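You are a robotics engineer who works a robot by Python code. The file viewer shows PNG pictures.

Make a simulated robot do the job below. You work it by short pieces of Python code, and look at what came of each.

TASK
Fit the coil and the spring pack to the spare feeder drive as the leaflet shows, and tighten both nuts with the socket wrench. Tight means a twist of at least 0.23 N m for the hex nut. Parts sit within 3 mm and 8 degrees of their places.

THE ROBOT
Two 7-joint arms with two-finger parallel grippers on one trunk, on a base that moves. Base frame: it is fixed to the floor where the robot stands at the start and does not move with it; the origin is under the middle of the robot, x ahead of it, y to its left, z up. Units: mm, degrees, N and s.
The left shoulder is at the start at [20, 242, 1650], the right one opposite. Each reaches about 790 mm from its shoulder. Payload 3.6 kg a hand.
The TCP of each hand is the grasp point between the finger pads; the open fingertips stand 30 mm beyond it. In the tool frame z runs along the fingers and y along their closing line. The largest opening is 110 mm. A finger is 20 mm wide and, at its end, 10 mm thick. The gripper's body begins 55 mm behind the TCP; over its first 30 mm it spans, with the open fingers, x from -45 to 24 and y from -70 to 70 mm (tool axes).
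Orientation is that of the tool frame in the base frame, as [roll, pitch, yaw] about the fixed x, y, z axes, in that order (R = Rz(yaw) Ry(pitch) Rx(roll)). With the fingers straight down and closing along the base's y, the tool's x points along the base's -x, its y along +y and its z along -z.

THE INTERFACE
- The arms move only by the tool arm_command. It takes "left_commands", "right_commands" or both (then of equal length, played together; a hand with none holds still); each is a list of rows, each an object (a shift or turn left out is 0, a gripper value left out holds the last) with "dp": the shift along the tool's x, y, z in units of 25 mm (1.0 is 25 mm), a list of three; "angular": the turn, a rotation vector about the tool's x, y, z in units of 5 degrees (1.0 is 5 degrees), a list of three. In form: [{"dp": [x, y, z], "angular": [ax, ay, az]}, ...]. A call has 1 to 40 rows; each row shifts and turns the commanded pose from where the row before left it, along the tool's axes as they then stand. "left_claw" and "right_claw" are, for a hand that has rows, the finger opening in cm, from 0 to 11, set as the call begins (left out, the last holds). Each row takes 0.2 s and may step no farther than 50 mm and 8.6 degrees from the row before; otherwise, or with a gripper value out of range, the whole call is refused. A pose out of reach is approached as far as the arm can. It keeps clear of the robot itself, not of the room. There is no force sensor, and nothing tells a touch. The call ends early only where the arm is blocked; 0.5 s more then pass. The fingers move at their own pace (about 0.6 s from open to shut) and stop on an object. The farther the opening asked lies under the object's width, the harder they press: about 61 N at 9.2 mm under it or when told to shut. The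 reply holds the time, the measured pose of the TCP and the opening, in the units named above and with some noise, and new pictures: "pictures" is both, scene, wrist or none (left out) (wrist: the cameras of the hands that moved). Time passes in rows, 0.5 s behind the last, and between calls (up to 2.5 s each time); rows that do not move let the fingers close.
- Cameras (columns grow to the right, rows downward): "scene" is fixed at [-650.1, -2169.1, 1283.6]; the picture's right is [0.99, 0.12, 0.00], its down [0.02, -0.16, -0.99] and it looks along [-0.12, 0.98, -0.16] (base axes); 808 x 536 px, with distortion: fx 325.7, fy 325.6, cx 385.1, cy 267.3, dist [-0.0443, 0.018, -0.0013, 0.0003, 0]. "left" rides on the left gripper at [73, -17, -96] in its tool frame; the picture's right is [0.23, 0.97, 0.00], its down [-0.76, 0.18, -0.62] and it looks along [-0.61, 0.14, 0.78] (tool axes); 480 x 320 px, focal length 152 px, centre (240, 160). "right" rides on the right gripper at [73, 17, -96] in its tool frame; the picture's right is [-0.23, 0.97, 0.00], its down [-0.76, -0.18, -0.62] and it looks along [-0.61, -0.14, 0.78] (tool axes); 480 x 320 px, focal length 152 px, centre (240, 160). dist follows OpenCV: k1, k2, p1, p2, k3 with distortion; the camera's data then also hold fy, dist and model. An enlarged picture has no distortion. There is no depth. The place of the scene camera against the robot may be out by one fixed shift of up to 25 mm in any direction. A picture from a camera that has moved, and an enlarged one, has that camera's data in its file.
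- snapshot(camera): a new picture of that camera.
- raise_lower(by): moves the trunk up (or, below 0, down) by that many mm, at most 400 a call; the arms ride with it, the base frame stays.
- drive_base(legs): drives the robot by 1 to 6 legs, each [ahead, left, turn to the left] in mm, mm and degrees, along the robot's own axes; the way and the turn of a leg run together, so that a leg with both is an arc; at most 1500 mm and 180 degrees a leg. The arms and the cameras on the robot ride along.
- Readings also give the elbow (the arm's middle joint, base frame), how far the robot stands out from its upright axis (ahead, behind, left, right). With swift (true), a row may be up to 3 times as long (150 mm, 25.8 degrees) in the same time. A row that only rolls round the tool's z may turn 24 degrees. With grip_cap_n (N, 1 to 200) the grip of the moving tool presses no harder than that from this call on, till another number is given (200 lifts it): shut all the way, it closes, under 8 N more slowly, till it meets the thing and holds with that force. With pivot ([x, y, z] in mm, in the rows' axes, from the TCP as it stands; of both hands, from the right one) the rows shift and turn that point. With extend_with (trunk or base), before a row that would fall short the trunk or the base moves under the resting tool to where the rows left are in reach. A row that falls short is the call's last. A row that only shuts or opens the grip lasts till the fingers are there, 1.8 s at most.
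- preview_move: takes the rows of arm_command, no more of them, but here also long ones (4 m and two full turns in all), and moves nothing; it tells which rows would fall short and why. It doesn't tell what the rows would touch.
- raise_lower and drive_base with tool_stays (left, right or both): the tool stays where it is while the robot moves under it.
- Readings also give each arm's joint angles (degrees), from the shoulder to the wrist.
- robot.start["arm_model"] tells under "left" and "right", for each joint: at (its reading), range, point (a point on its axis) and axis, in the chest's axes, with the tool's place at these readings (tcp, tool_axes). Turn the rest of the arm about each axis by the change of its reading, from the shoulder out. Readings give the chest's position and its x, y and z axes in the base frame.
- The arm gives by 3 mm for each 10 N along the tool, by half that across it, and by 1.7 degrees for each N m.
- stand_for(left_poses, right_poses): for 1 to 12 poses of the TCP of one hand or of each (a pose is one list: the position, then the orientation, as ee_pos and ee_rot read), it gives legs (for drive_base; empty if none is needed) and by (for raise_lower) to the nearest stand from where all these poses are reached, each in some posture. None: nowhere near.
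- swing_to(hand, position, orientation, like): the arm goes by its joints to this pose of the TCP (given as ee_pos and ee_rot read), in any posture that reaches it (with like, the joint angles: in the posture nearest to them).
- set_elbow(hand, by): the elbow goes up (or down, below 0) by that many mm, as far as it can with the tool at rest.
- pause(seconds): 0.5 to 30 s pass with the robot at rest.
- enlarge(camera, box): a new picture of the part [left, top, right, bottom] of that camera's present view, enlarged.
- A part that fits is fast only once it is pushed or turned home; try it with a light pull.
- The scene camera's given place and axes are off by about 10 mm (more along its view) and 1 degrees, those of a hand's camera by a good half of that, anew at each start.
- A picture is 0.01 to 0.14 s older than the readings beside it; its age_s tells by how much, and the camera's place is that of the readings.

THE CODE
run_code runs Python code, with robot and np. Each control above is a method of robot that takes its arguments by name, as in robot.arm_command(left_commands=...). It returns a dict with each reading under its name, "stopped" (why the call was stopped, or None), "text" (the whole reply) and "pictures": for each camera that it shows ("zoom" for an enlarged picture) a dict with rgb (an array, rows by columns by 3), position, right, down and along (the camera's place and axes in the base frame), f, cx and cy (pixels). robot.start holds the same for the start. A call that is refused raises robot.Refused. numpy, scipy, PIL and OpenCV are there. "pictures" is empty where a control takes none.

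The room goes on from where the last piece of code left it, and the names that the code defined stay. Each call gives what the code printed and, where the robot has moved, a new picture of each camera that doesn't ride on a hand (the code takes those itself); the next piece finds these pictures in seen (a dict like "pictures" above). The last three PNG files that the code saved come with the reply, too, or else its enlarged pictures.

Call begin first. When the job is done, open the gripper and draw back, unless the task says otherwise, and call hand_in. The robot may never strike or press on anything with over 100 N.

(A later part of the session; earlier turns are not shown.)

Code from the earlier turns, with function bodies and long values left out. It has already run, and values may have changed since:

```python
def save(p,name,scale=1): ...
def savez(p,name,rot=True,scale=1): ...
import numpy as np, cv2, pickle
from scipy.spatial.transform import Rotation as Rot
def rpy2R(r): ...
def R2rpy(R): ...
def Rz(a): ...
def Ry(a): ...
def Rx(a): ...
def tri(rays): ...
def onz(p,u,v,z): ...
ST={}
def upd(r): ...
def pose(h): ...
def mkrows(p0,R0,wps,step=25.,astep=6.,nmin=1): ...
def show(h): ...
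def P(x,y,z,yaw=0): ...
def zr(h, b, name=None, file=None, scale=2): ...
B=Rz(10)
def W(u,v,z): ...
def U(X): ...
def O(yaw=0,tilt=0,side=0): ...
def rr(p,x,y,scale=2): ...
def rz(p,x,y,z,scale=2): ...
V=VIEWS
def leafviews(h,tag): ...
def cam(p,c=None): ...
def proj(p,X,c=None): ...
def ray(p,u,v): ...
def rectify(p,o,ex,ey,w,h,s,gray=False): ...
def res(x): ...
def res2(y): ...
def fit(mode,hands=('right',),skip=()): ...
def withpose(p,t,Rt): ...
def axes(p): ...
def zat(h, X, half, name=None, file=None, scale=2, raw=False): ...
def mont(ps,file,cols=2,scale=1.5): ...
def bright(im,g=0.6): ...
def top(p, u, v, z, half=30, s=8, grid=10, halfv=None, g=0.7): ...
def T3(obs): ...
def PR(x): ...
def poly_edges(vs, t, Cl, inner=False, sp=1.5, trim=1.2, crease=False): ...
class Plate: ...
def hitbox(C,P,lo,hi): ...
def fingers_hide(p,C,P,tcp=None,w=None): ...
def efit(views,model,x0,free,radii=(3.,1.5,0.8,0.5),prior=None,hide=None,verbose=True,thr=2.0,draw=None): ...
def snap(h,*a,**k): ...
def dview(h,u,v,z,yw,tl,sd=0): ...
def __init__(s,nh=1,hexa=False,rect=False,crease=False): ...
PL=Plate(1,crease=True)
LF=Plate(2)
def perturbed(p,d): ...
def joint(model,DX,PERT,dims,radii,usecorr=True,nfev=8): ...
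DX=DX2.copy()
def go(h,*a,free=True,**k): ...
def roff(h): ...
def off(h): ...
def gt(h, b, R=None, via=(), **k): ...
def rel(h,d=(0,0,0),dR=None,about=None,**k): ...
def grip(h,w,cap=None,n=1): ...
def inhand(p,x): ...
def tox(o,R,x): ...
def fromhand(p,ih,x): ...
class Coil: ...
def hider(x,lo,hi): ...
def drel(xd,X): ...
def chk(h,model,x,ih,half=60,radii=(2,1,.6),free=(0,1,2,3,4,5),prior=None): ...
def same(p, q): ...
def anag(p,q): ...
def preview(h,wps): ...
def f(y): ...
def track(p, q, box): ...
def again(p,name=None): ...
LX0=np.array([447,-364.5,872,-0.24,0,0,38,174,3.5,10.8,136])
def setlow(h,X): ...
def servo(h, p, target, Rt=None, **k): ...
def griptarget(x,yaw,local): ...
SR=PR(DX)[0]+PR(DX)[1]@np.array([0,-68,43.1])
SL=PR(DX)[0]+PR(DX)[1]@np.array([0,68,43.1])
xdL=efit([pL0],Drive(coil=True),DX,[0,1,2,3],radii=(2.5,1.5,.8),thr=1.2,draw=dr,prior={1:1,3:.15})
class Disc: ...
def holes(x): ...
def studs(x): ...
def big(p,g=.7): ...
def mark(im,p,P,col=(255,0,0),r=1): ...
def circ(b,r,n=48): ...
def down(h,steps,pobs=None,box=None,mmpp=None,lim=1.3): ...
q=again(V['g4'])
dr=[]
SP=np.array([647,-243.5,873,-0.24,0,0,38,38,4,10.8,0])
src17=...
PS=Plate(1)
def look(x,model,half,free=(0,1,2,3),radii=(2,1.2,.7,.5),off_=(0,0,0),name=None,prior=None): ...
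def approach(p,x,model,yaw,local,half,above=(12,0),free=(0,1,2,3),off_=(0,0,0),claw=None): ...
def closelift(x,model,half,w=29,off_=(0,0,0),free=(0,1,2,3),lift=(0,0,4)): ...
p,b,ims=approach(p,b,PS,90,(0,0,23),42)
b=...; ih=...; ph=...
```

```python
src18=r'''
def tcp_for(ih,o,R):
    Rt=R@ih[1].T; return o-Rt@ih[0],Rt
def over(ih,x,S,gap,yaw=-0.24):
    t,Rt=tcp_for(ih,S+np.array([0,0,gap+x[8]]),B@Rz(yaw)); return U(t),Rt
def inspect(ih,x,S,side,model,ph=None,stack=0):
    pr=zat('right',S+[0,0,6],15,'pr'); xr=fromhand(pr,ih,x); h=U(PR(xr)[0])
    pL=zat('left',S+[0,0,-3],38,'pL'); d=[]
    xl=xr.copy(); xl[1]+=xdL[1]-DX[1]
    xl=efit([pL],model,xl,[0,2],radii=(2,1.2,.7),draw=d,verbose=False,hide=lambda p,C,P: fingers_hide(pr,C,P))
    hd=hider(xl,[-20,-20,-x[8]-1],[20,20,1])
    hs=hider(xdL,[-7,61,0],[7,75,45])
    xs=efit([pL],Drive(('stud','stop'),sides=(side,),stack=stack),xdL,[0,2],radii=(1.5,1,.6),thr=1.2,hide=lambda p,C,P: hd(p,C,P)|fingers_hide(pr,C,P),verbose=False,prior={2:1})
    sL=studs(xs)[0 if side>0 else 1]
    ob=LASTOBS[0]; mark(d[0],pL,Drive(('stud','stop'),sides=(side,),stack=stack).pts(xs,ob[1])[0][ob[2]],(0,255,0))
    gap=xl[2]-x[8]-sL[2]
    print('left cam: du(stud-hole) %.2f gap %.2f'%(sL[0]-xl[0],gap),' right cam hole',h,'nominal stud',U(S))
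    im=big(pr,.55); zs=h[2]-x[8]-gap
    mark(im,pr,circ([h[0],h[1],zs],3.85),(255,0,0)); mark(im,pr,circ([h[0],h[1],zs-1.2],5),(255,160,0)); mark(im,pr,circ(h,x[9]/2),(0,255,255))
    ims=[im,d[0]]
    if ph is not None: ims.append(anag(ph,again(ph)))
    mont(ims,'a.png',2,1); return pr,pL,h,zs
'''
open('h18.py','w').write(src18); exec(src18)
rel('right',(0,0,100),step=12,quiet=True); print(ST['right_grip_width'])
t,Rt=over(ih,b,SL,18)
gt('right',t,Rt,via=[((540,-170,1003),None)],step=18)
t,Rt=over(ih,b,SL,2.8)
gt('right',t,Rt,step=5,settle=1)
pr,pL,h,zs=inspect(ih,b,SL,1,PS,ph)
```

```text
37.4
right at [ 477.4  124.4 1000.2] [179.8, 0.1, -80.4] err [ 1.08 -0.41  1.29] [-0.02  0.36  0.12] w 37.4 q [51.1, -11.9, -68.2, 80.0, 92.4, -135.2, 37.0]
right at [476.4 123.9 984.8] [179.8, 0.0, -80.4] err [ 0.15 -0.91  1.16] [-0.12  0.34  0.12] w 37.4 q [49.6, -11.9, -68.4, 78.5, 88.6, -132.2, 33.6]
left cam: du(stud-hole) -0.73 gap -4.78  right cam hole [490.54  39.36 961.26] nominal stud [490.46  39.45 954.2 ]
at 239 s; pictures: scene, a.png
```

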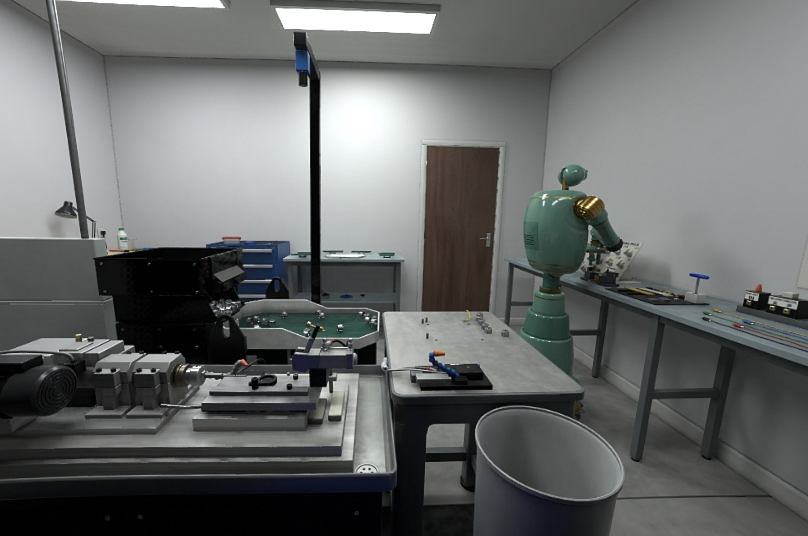

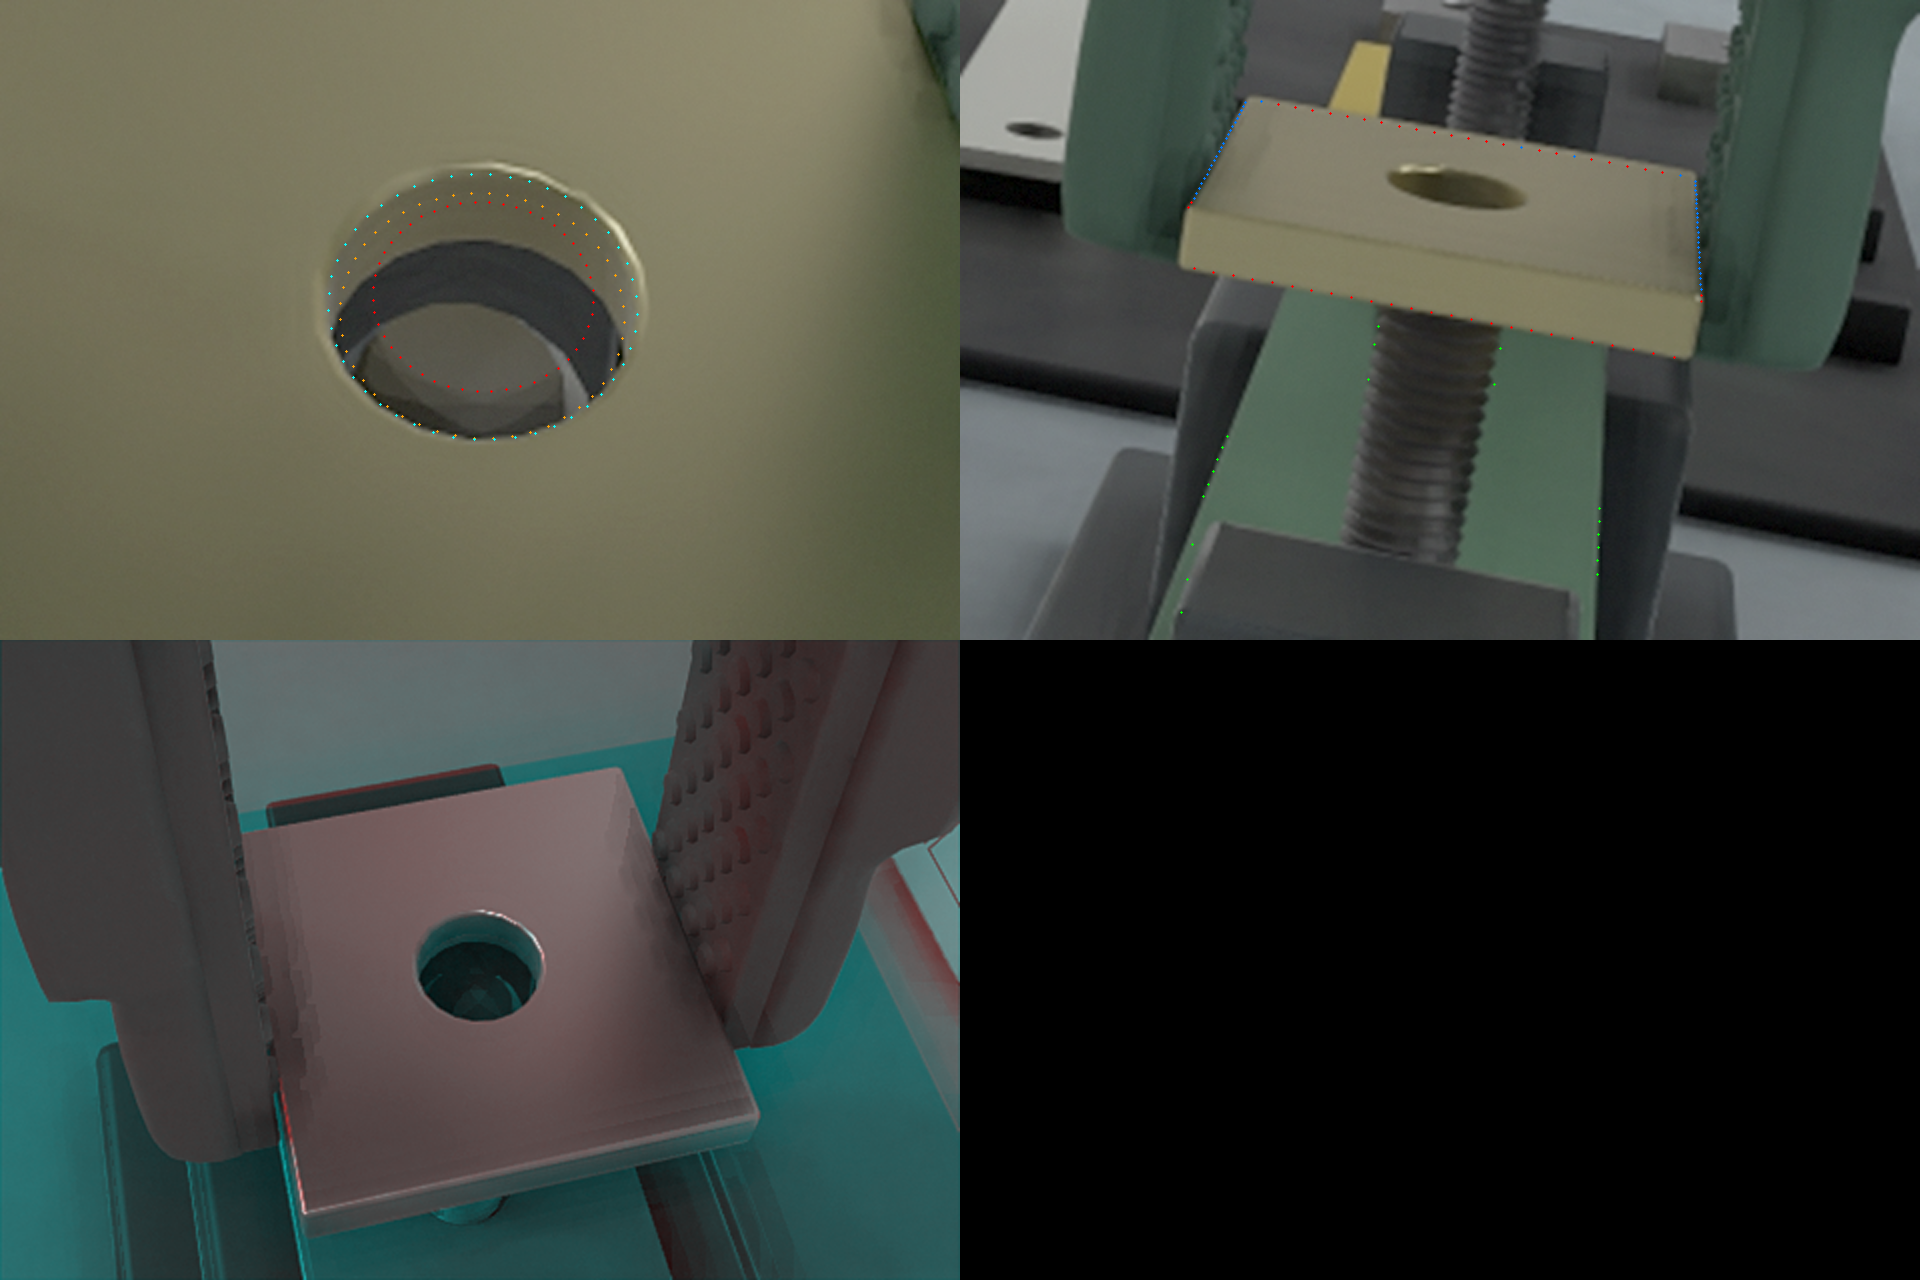

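```python
src18=src18.replace("Drive(('stud','stop'),sides=(side,),stack=stack)","Drive(('stud',),sides=(side,),stack=stack)").replace("xdL,[0,2],radii=(1.5,1,.6),thr=1.2","xdL,[0,12],radii=(1.5,1,.6),thr=1.2").replace("prior={2:1}","prior={12:.3}")
open('h18.py','w').write(src18); exec(src18)
pr,pL,h,zs=inspect(ih,b,SL,1,PS)
```

```text
left cam: du(stud-hole) -0.88 gap 2.34  right cam hole [490.54  39.36 961.26] nominal stud [490.46  39.45 954.2 ]
at 239 s; pictures: a.png
```

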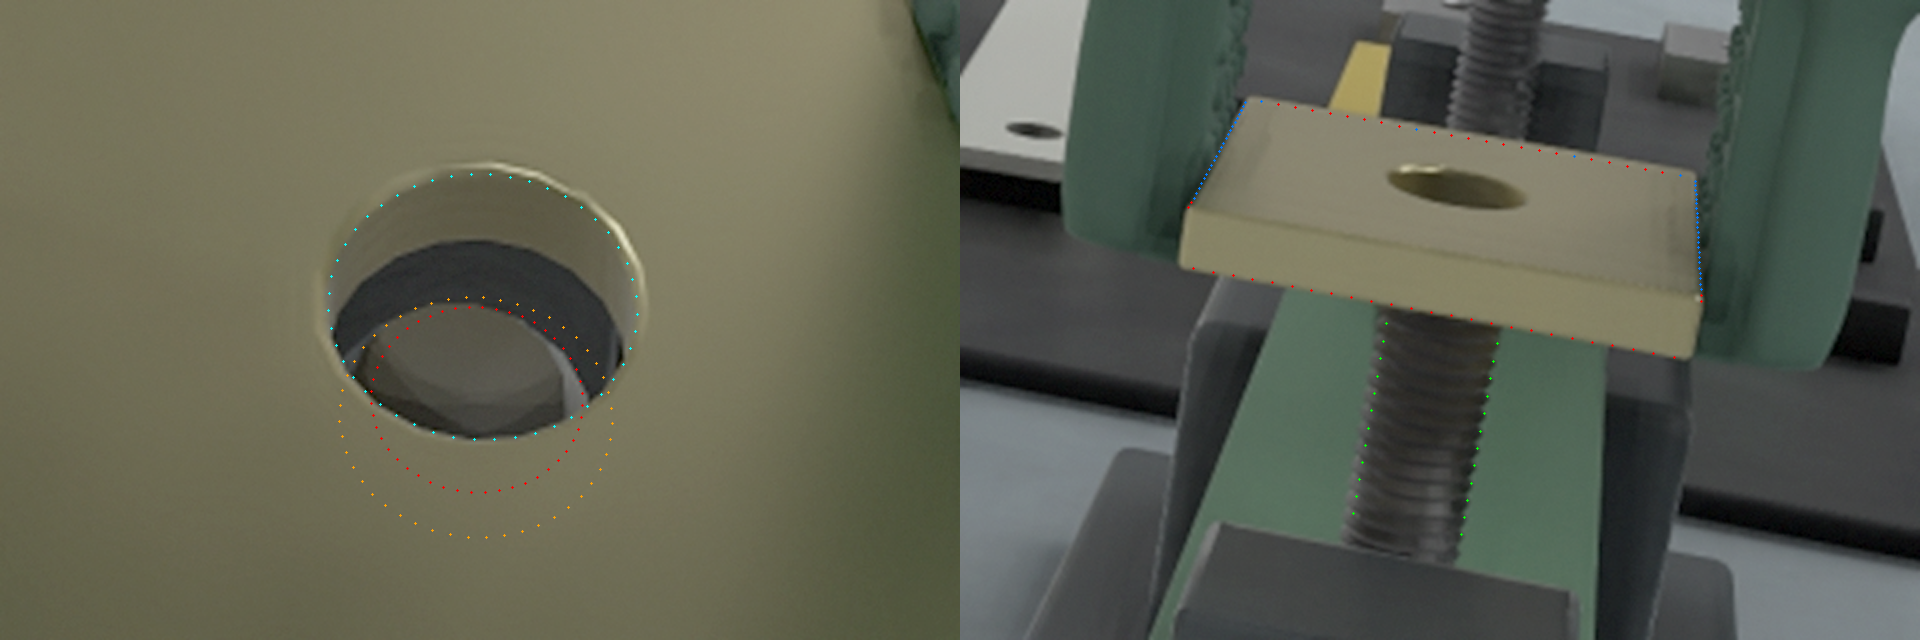

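```python
rel('right',(-0.75,-0.15,-1),quiet=True,free=False)
pL=zat('left',SL+[0,0,-3],38,'pL')
ims=down('right',[2,2,2,2],pL,(300,160,640,300),235/pL['f']/2/0.95)
mont([big(ims[-1]),anag(ph,again(ph))],'a.png',2,1)
```

```text
cmd 2.0 read z 982.9 (lag 1.8) moved 0.94 rot [179.8, 0.0, -80.5] seen 2.4 (0.98)
cmd 4.0 read z 979.4 (lag 0.3) moved 3.72 rot [179.8, 0.0, -80.5] seen 4.2 (0.97)
cmd 6.0 read z 978.7 (lag 1.6) moved 0.97 rot [179.8, 0.0, -80.5] seen 6.0 (0.80)
cmd 8.0 read z 975.7 (lag 0.6) moved 3.14 rot [179.9, 0.0, -80.5] seen 8.3 (0.72)
at 242 s; pictures: scene, a.png
```

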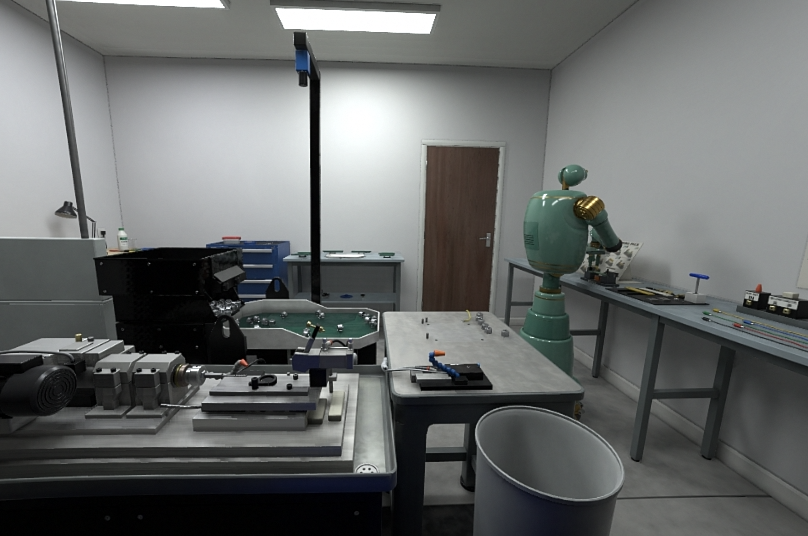

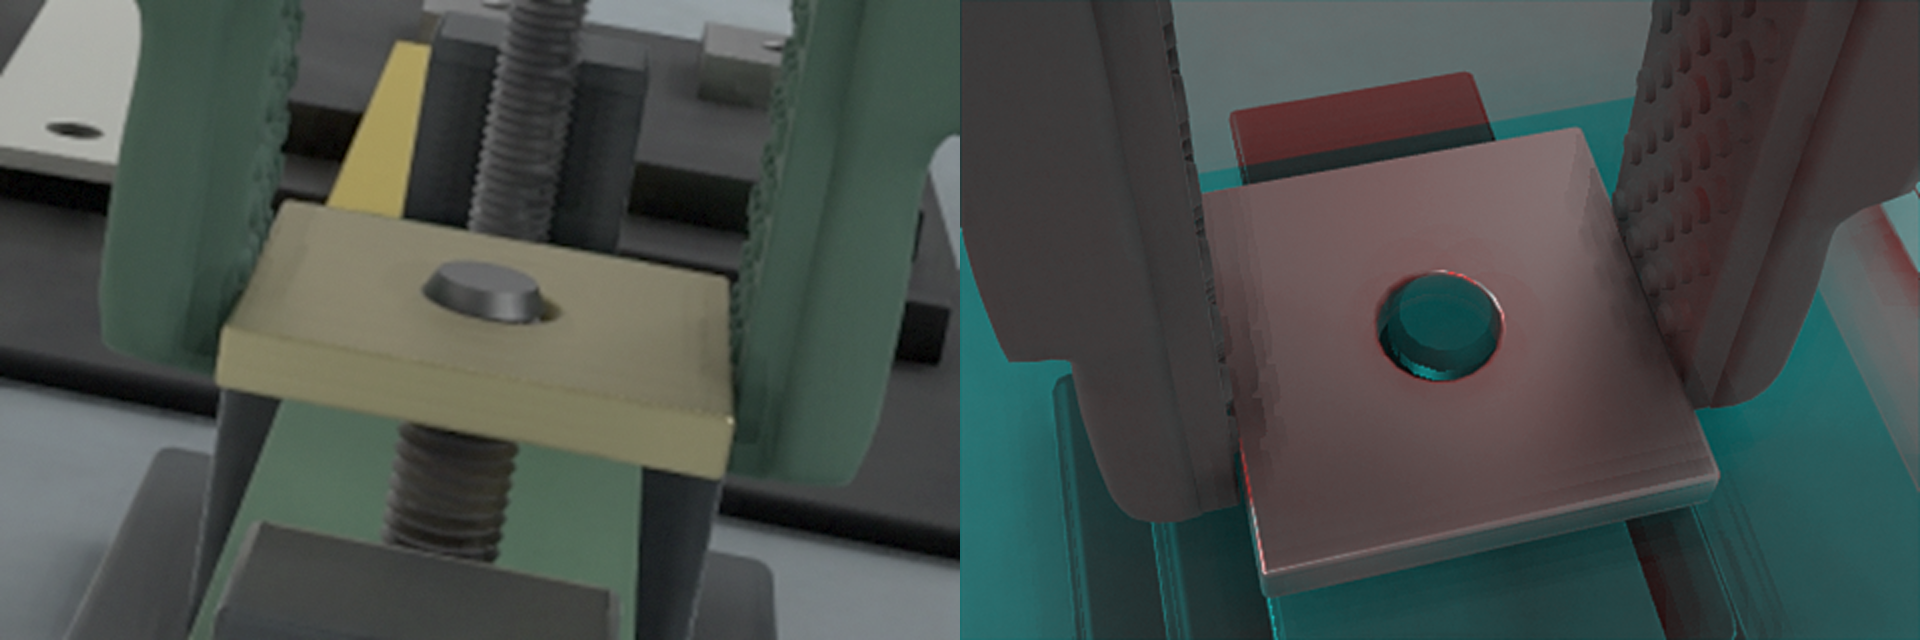

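```python
rel('right',(0.25,0,-5),step=2,quiet=True,free=False)
down('right',[4,4,10,6.5])
a=big(zat('left',W(490,40,925),50))
grip('right',48)
rel('right',(0,0,62),step=15,quiet=True)
mont([a,big(zat('right',W(490,40,920),60))],'a.png',2,1)
```

```text
cmd 4.0 read z 966.9 (lag 0.8) moved 5.59 rot [179.8, 0.0, -80.4]
cmd 8.0 read z 962.9 (lag 0.8) moved 4.04 rot [179.8, 0.0, -80.5]
cmd 18.0 read z 952.1 (lag 0.0) moved 10.83 rot [179.8, 0.1, -80.5]
cmd 24.5 read z 946.5 (lag 0.9) moved 5.69 rot [179.8, 0.0, -80.5]
right w 48.4 pos [490.47  38.72 945.  ] t 247.3
at 249 s; pictures: scene, a.png
```

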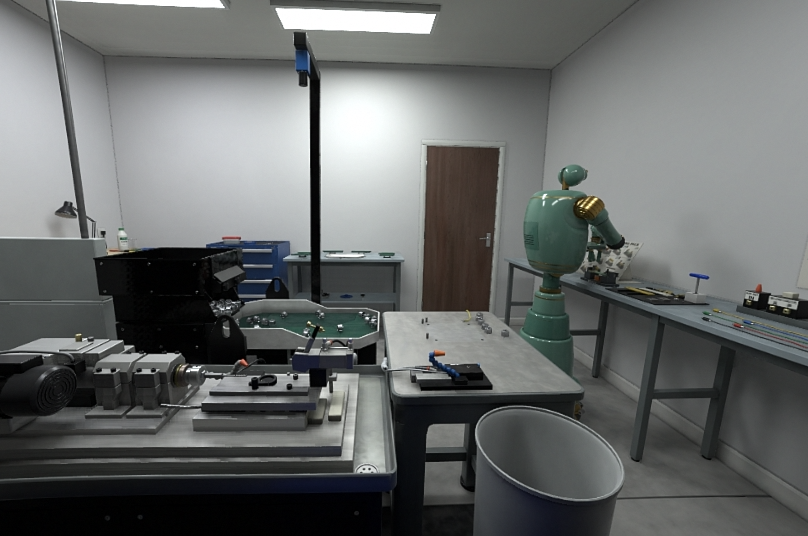

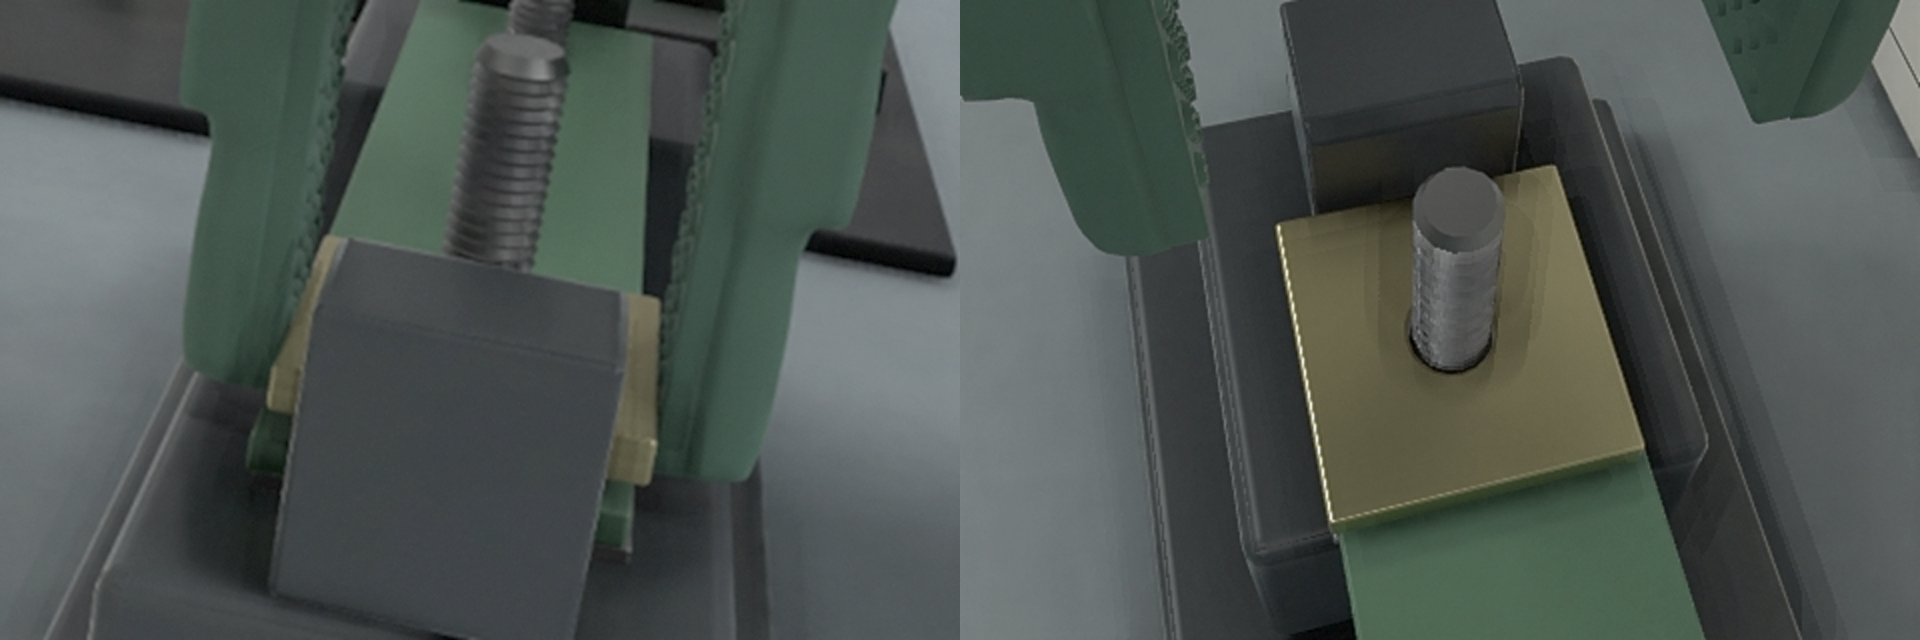

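```python
p,xx,im=look(np.r_[U(SL)[:2],918.8,-0.24,0,0,38,38,4.2,10.8,0],PL,60,radii=(1.5,1,.6))
gt('right',(648.5,-313.8,920),O(89.76),via=[((540,-170,1005),None),((648.5,-313.8,980),None)],settle=1)
p,b,im=look(np.array([648.5,-313.8,873,-0.24,0,0,38,38,4.2,10.8,0]),PL,45,radii=(3,2,1,.6))
p,b,ims=approach(p,b,PS,90,(0,0,23),42)
ih=inhand(p,b)
if abs(ih[0][1])<1.5 and abs(ih[0][2]-23)<1.2:
    ph,b,ih,an=closelift(b,PS,42); ims.append(an)
mont([im]+ims,'a.png',2,0.8)
```

```text
[490.27  38.83 919.81  -0.24   0.     0.  ] n [115] med 0.05
right at [ 694.3 -197.2  919.5] [179.9, 0.1, -80.5] err [ 1.33 -1.33  0.01] [ 0.03  0.41 -0.06] w 48.4 q [44.1, 23.3, -41.2, 71.6, 79.4, -114.8, -24.8]
[ 648.76 -313.99  872.47   -0.22    0.      0.  ] n [130] med 0.02
[ 648.64 -314.08  872.7    -0.19    0.      0.  ] n [129] med 0.03
  inhand [ 0.34  0.03 35.07] rot err [-0.1  -0.12  0.28] [43.6, 22.8, -41.5, 69.9, 77.5, -112.2, -26.8]
[ 649.5  -314.1   872.63   -0.18    0.      0.  ] n [126] med 0.04
  inhand [-0.18 -1.36 23.01] rot err [-0.19  0.31 -0.24] [42.7, 22.6, -41.8, 68.9, 75.4, -109.3, -29.1]
right w 37.0 pos [ 648.29 -313.64  896.4 ] t 255.8
[ 648.17 -313.35  872.48   -0.36    0.      0.  ] n [83] med 0.03
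  inhand [-0.53  0.14 23.21]
  w 37.0
at 257 s; pictures: scene, a.png
```

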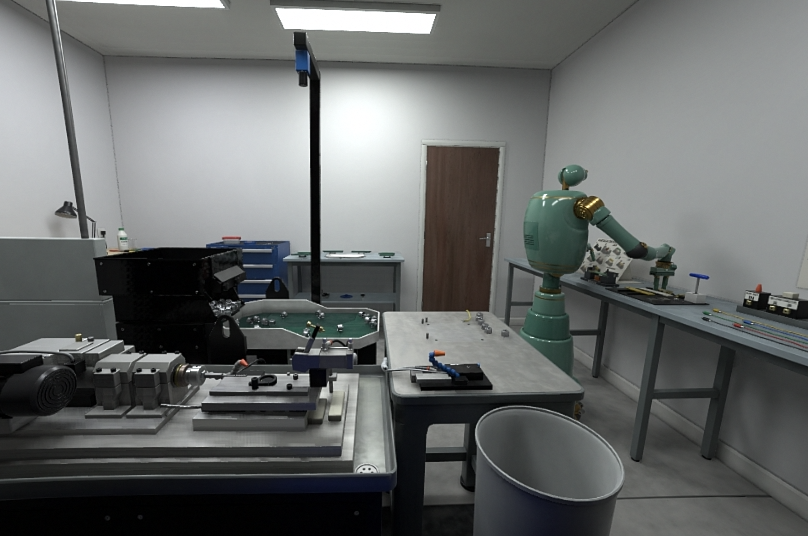

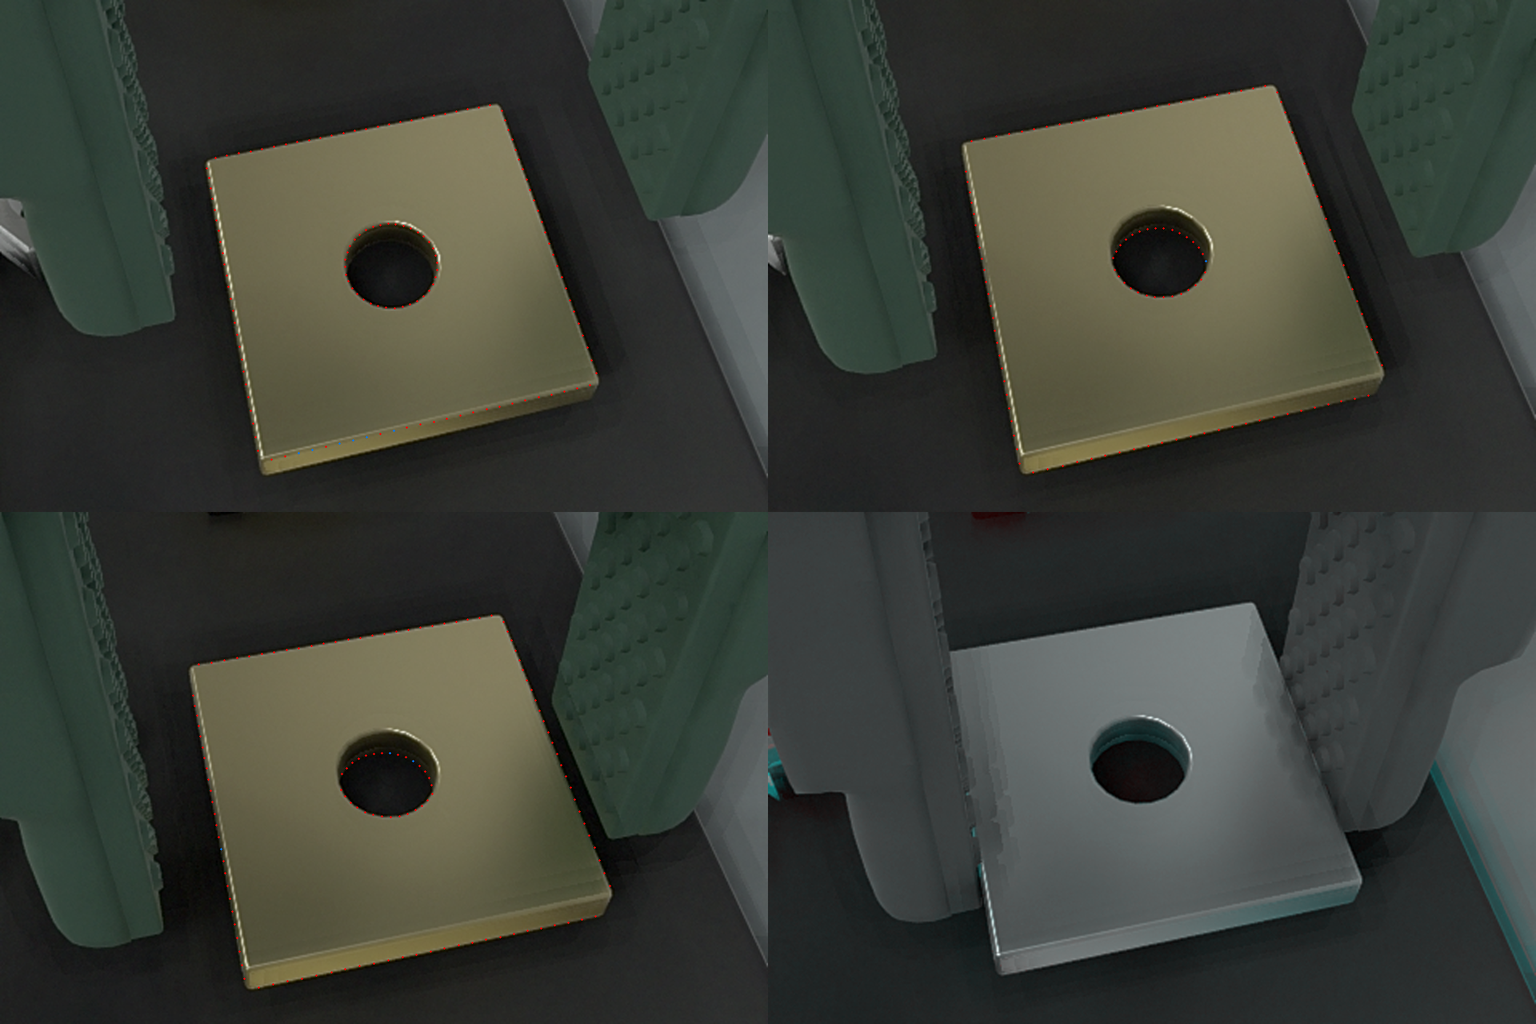

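```python
rel('right',(0,0,100),step=12,quiet=True); print(ST['right_grip_width'])
t,Rt=over(ih,b,SR,18)
gt('right',t,Rt,via=[((540,-190,1003),None)],step=18)
t,Rt=over(ih,b,SR,2.8)
gt('right',t,Rt,step=5,settle=1)
pr,pL,h,zs=inspect(ih,b,SR,-1,PS,ph,stack=12)
```

```text
37.0
right at [ 499.3  -11.  1001.9] [-179.7, -0.3, -79.9] err [ 0.31 -1.24  2.71] [-0.02  0.29  0.18] w 37.0 q [50.3, 12.8, -67.8, 105.8, 103.8, -139.1, 41.1]
right at [498.8 -10.1 985.5] [-179.8, -0.3, -80.0] err [-0.19 -0.37  1.62] [-0.04  0.39  0.08] w 37.0 q [46.7, 12.2, -66.1, 104.4, 99.7, -139.0, 38.0]
left cam: du(stud-hole) -0.37 gap 2.44  right cam hole [489.8  -96.38 961.45] nominal stud [489.9  -96.55 954.2 ]
at 264 s; pictures: scene, a.png
```

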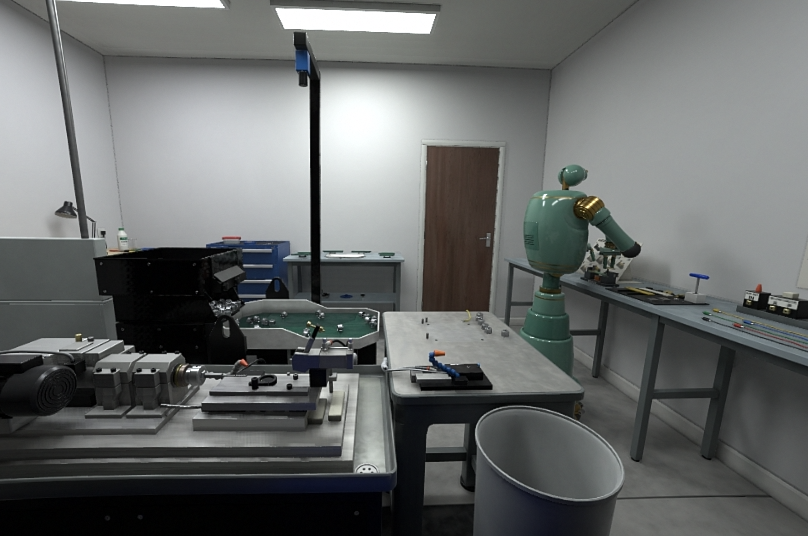

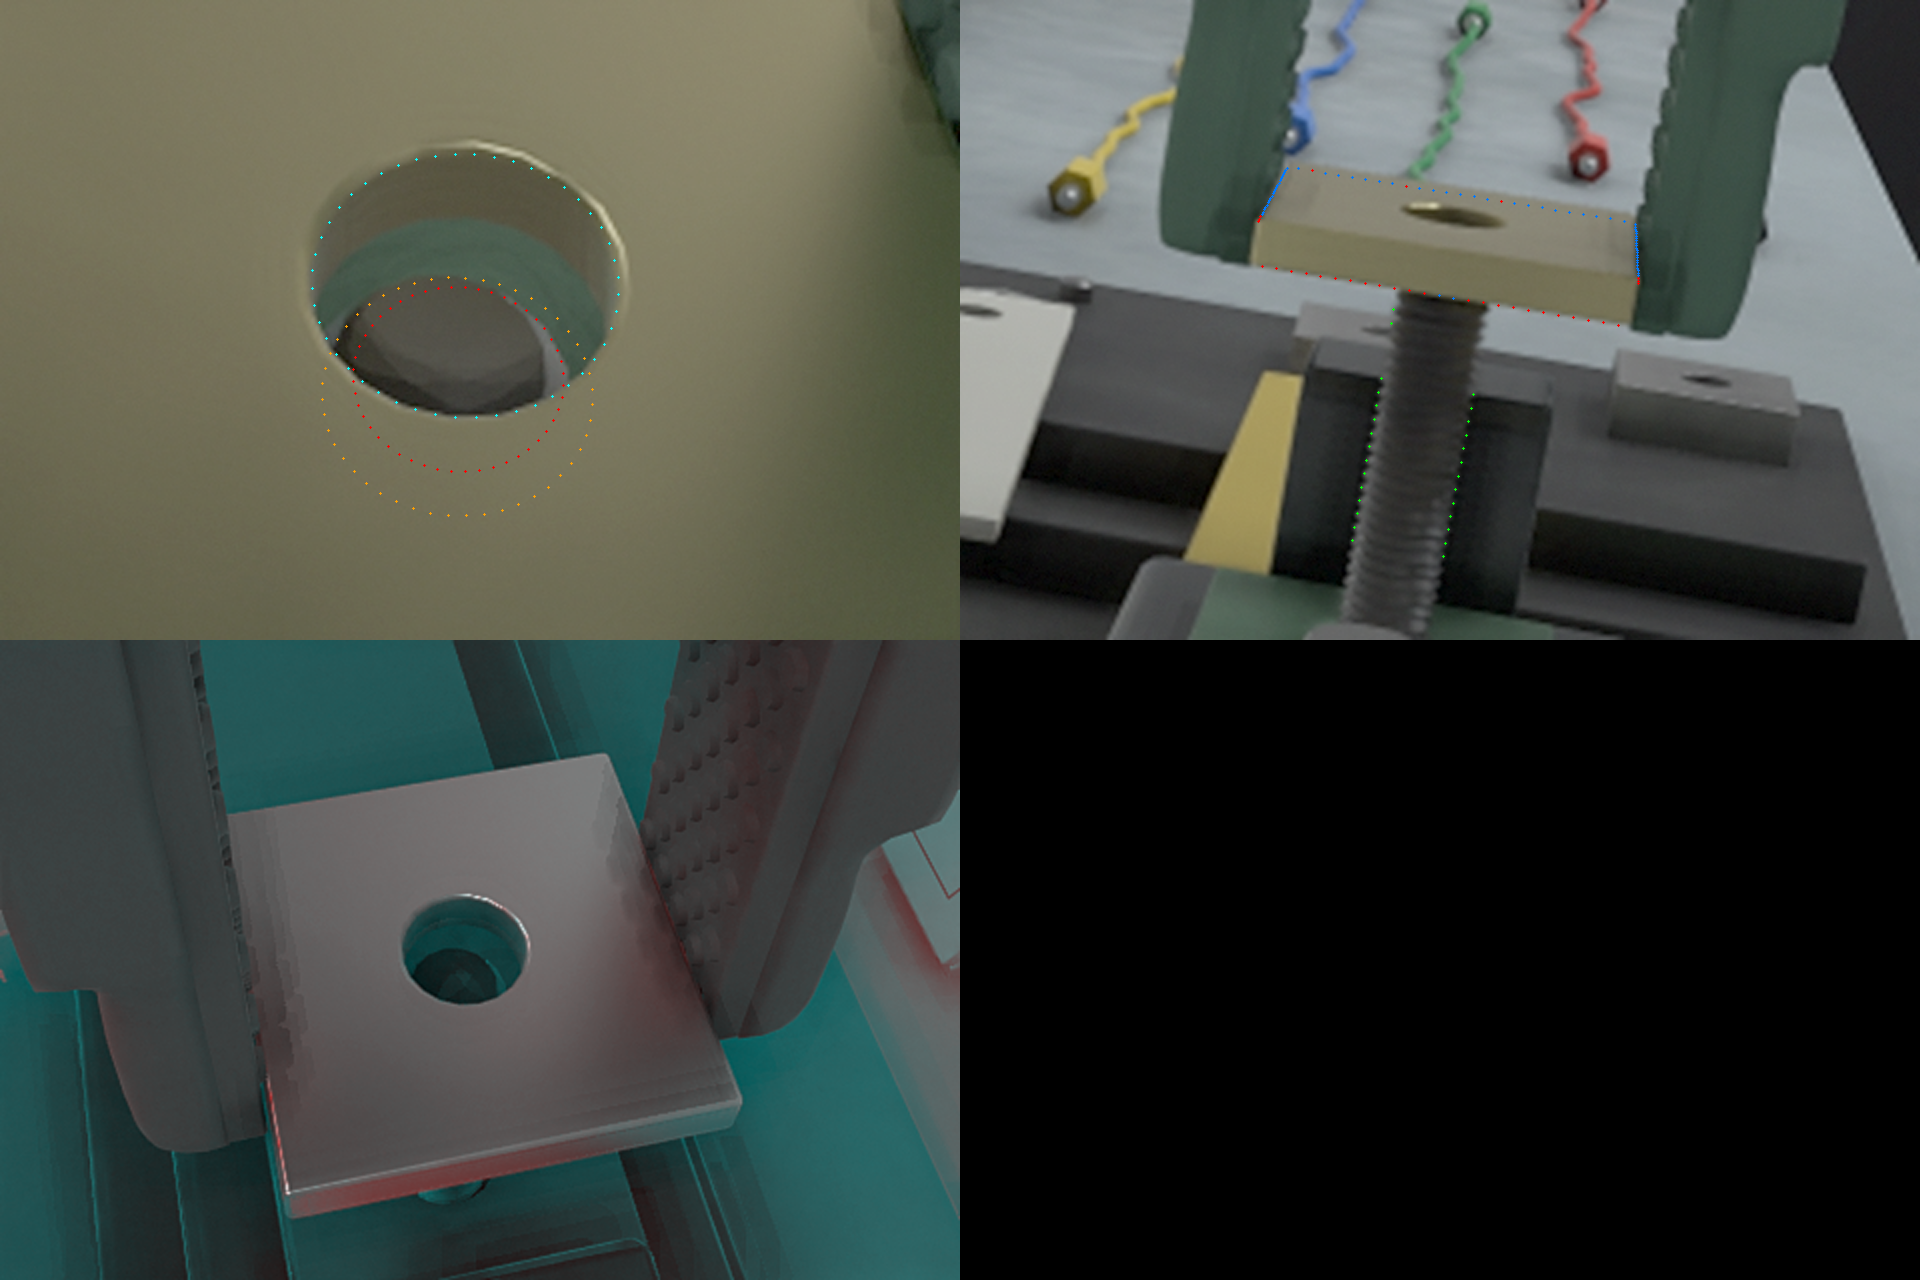

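```python
rel('right',(-0.35,0,-1),quiet=True,free=False)
pL=zat('left',SR+[0,0,-3],38,'pL')
ims=down('right',[2,2,2,2],pL,(320,180,660,300),368/pL['f']/2/0.98)
mont([big(ims[-1]),anag(ph,again(ph))],'a.png',2,1)
```

```text
cmd 2.0 read z 982.4 (lag 0.9) moved 3.08 rot [-179.8, -0.3, -79.9] seen 2.6 (0.85)
cmd 4.0 read z 979.8 (lag 0.3) moved 2.97 rot [-179.8, -0.3, -79.9] seen 4.2 (0.79)
cmd 6.0 read z 977.5 (lag 0.0) moved 3.24 rot [-179.8, -0.3, -80.0] seen 6.0 (0.58)
cmd 8.0 read z 976.4 (lag 0.9) moved 1.69 rot [-179.7, -0.3, -80.0] seen 7.4 (0.54)
at 266 s; pictures: scene, a.png
```

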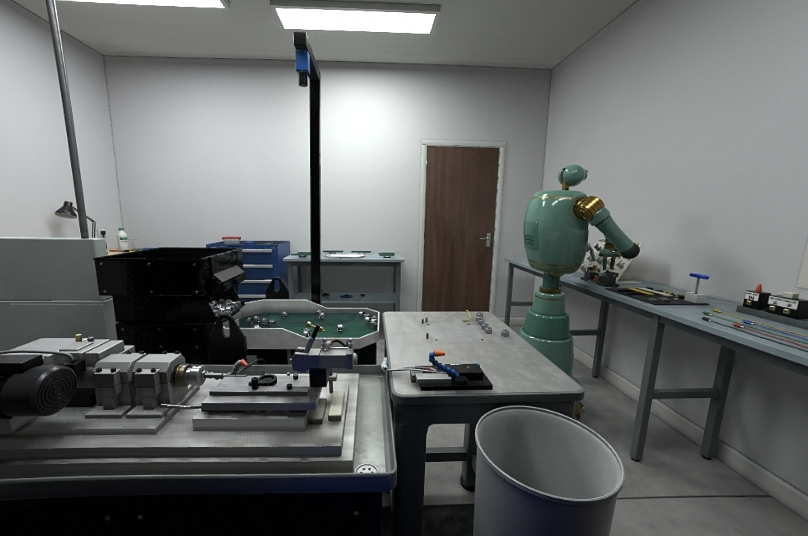

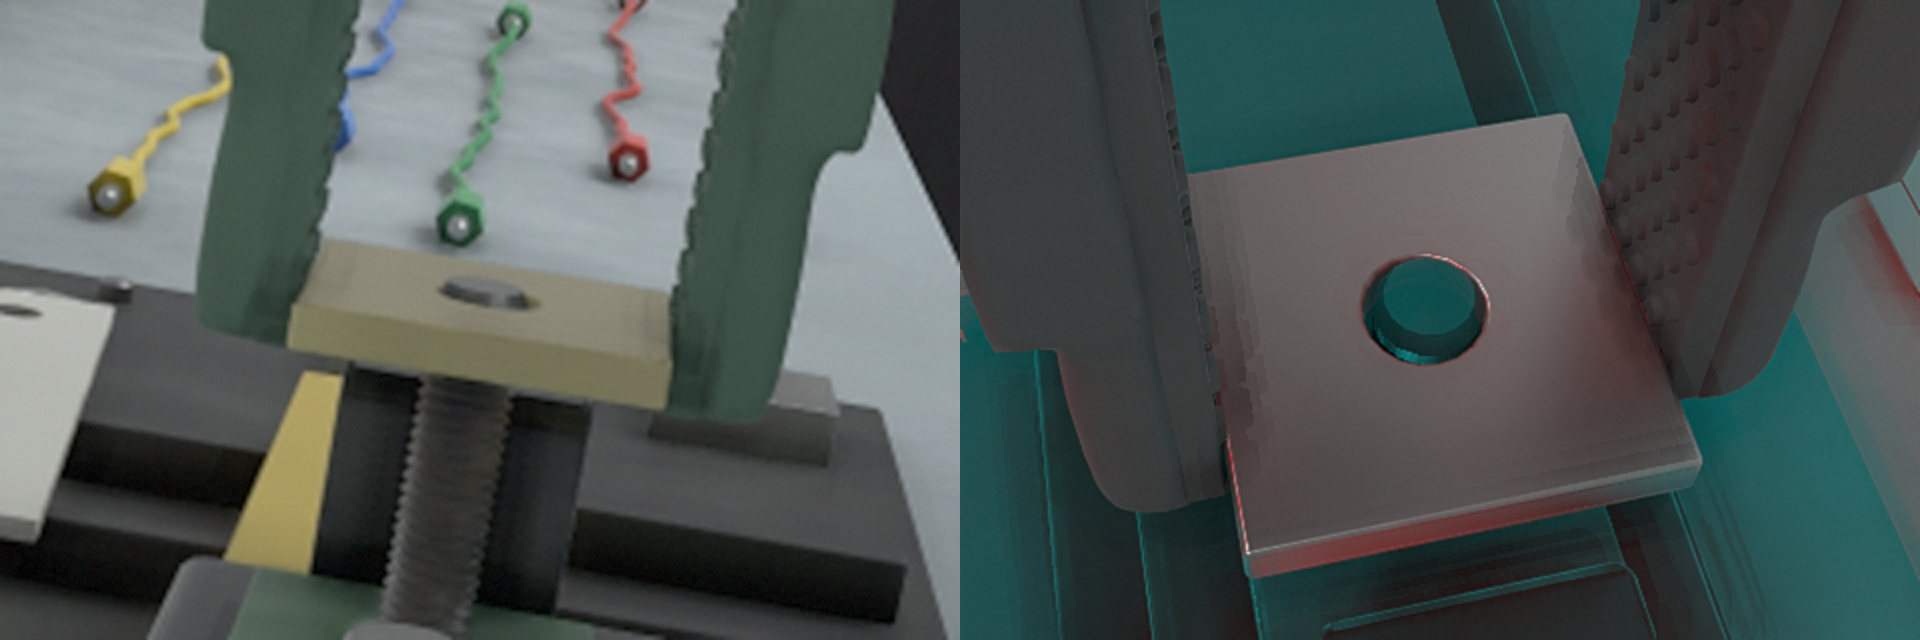

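```python
down('right',[5,4,4,10,7])
grip('right',48)
rel('right',(0,0,62),step=15,quiet=True)
p,xx,im0=look(np.r_[U(SR)[:2],919.3,-0.24,0,0,38,38,4.2,10.8,0],PL,60,radii=(1.5,1,.6))
gt('right',(579,-383,935),O(93.5),via=[((540,-200,1005),None),((579,-383,990),None)],claw=44.5,settle=1)
LX0[:4]=[577,-362,872.3,3.54]
p,wl,im=look(LX0,LF,130,radii=(3,2,1,.6),off_=(0,-10,0))
mont([im0,im],'a.png',2,1)
```

```text
cmd 5.0 read z 971.3 (lag 0.8) moved 5.22 rot [-179.7, -0.3, -79.9]
cmd 9.0 read z 967.4 (lag 0.9) moved 4.10 rot [-179.8, -0.3, -79.9]
cmd 13.0 read z 963.5 (lag 1.0) moved 3.99 rot [-179.7, -0.3, -80.0]
cmd 23.0 read z 954.5 (lag 2.0) moved 9.06 rot [-179.8, -0.3, -80.0]
cmd 30.0 read z 946.3 (lag 0.8) moved 8.22 rot [-179.8, -0.3, -80.0]
right w 48.3 pos [489.01 -98.   945.9 ] t 271.9
[489.41 -96.25 920.2   -0.12   0.     0.  ] n [102] med 0.03
right at [ 636.2 -277.3  935.1] [-179.9, 0.0, -76.9] err [-0.2  -1.31  0.73] [-0.03  0.2  -0.2 ] w 44.1 q [32.4, 39.7, -36.1, 93.5, 87.9, -118.4, -23.5]
[ 577.25 -362.66  872.44    3.54    0.      0.  ] n [117] med 0.09
at 277 s; pictures: scene, a.png
```

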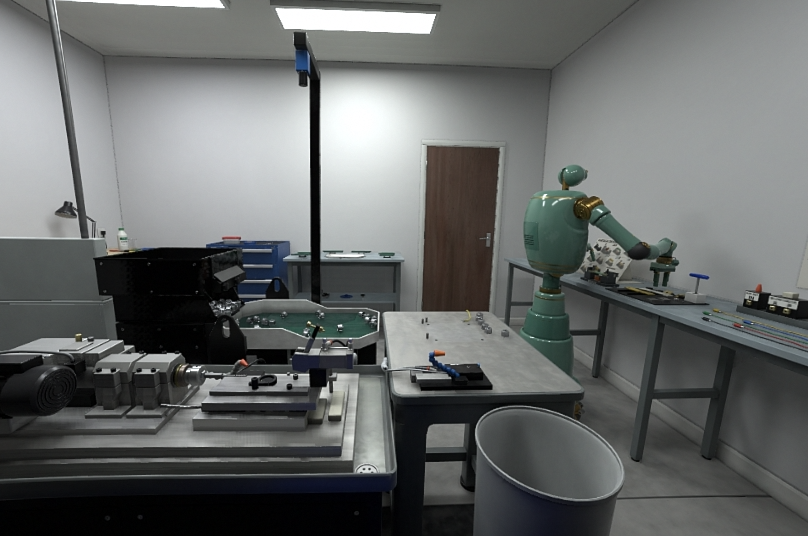

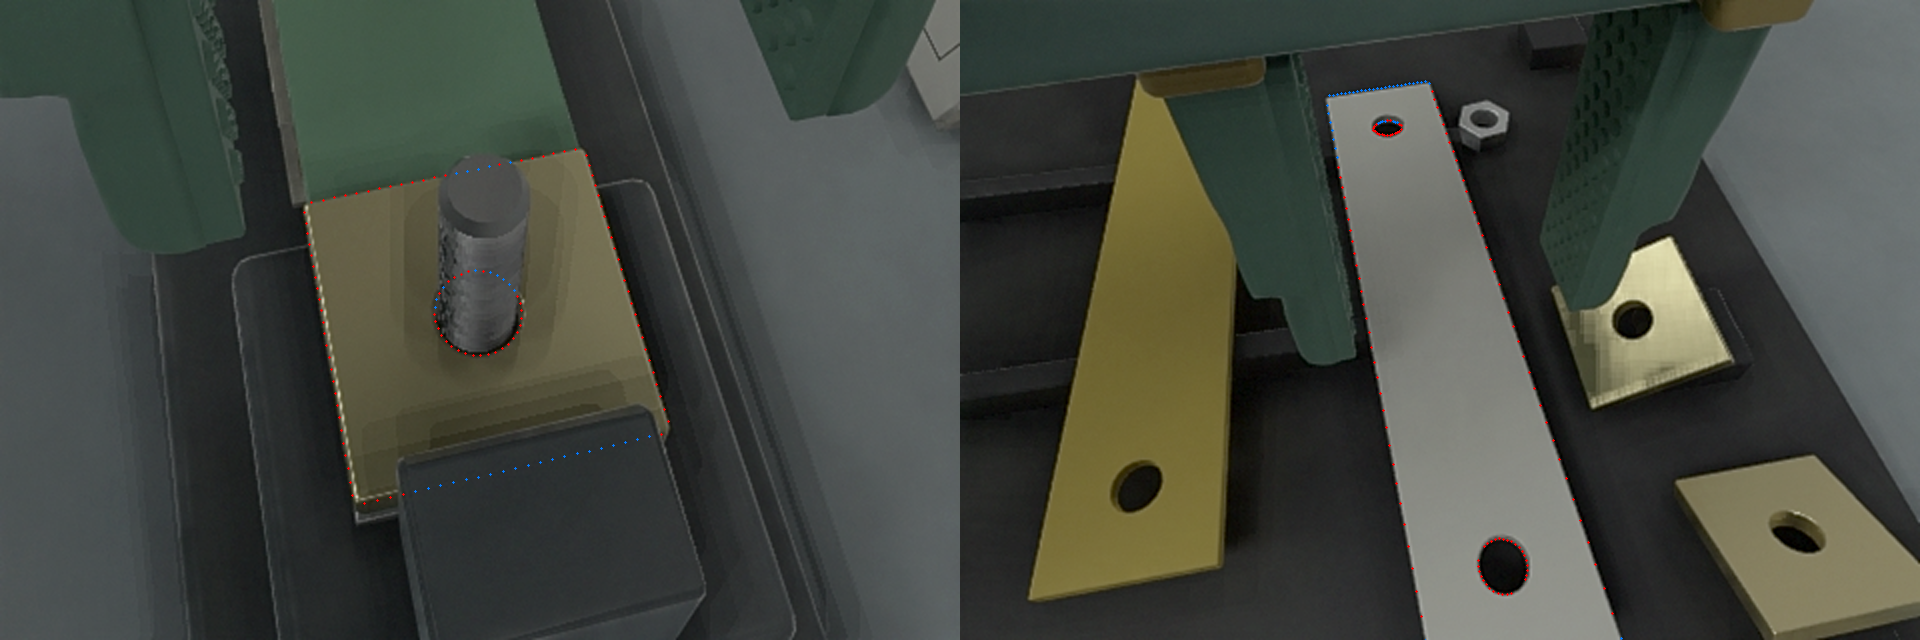

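```python
p,wl,ims=approach(p,wl,LF,90,(0,-22,23),110,off_=(0,-25,0))
ih=inhand(p,wl)
if abs(ih[0][1])<1.5 and abs(ih[0][2]-23)<1.2:
    ph,wl,ih,an=closelift(wl,LF,100,off_=(0,-25,0)); ims.append(an)
mont(ims,'a.png',2,0.8)
```

```text
[ 577.85 -362.81  872.53    3.57    0.      0.  ] n [99] med 0.05
  inhand [-21.24  -0.6   35.04] rot err [-0.04  0.1  -0.05] [30.6, 38.1, -36.2, 90.1, 82.9, -113.4, -28.6]
[ 577.67 -363.01  871.66    3.56    0.      0.  ] n [92] med 0.05
  inhand [-22.09   0.19  23.67] rot err [-0.09  0.16 -0.06] [30.1, 37.3, -36.3, 88.1, 80.9, -111.1, -30.8]
right w 36.7 pos [ 578.63 -385.64  894.5 ] t 280.0
[ 577.33 -363.24  871.32    3.42    0.      0.  ] n [60] med 0.03
  inhand [-22.15   0.16  23.99]
  w 36.7
at 281 s; pictures: scene, a.png
```

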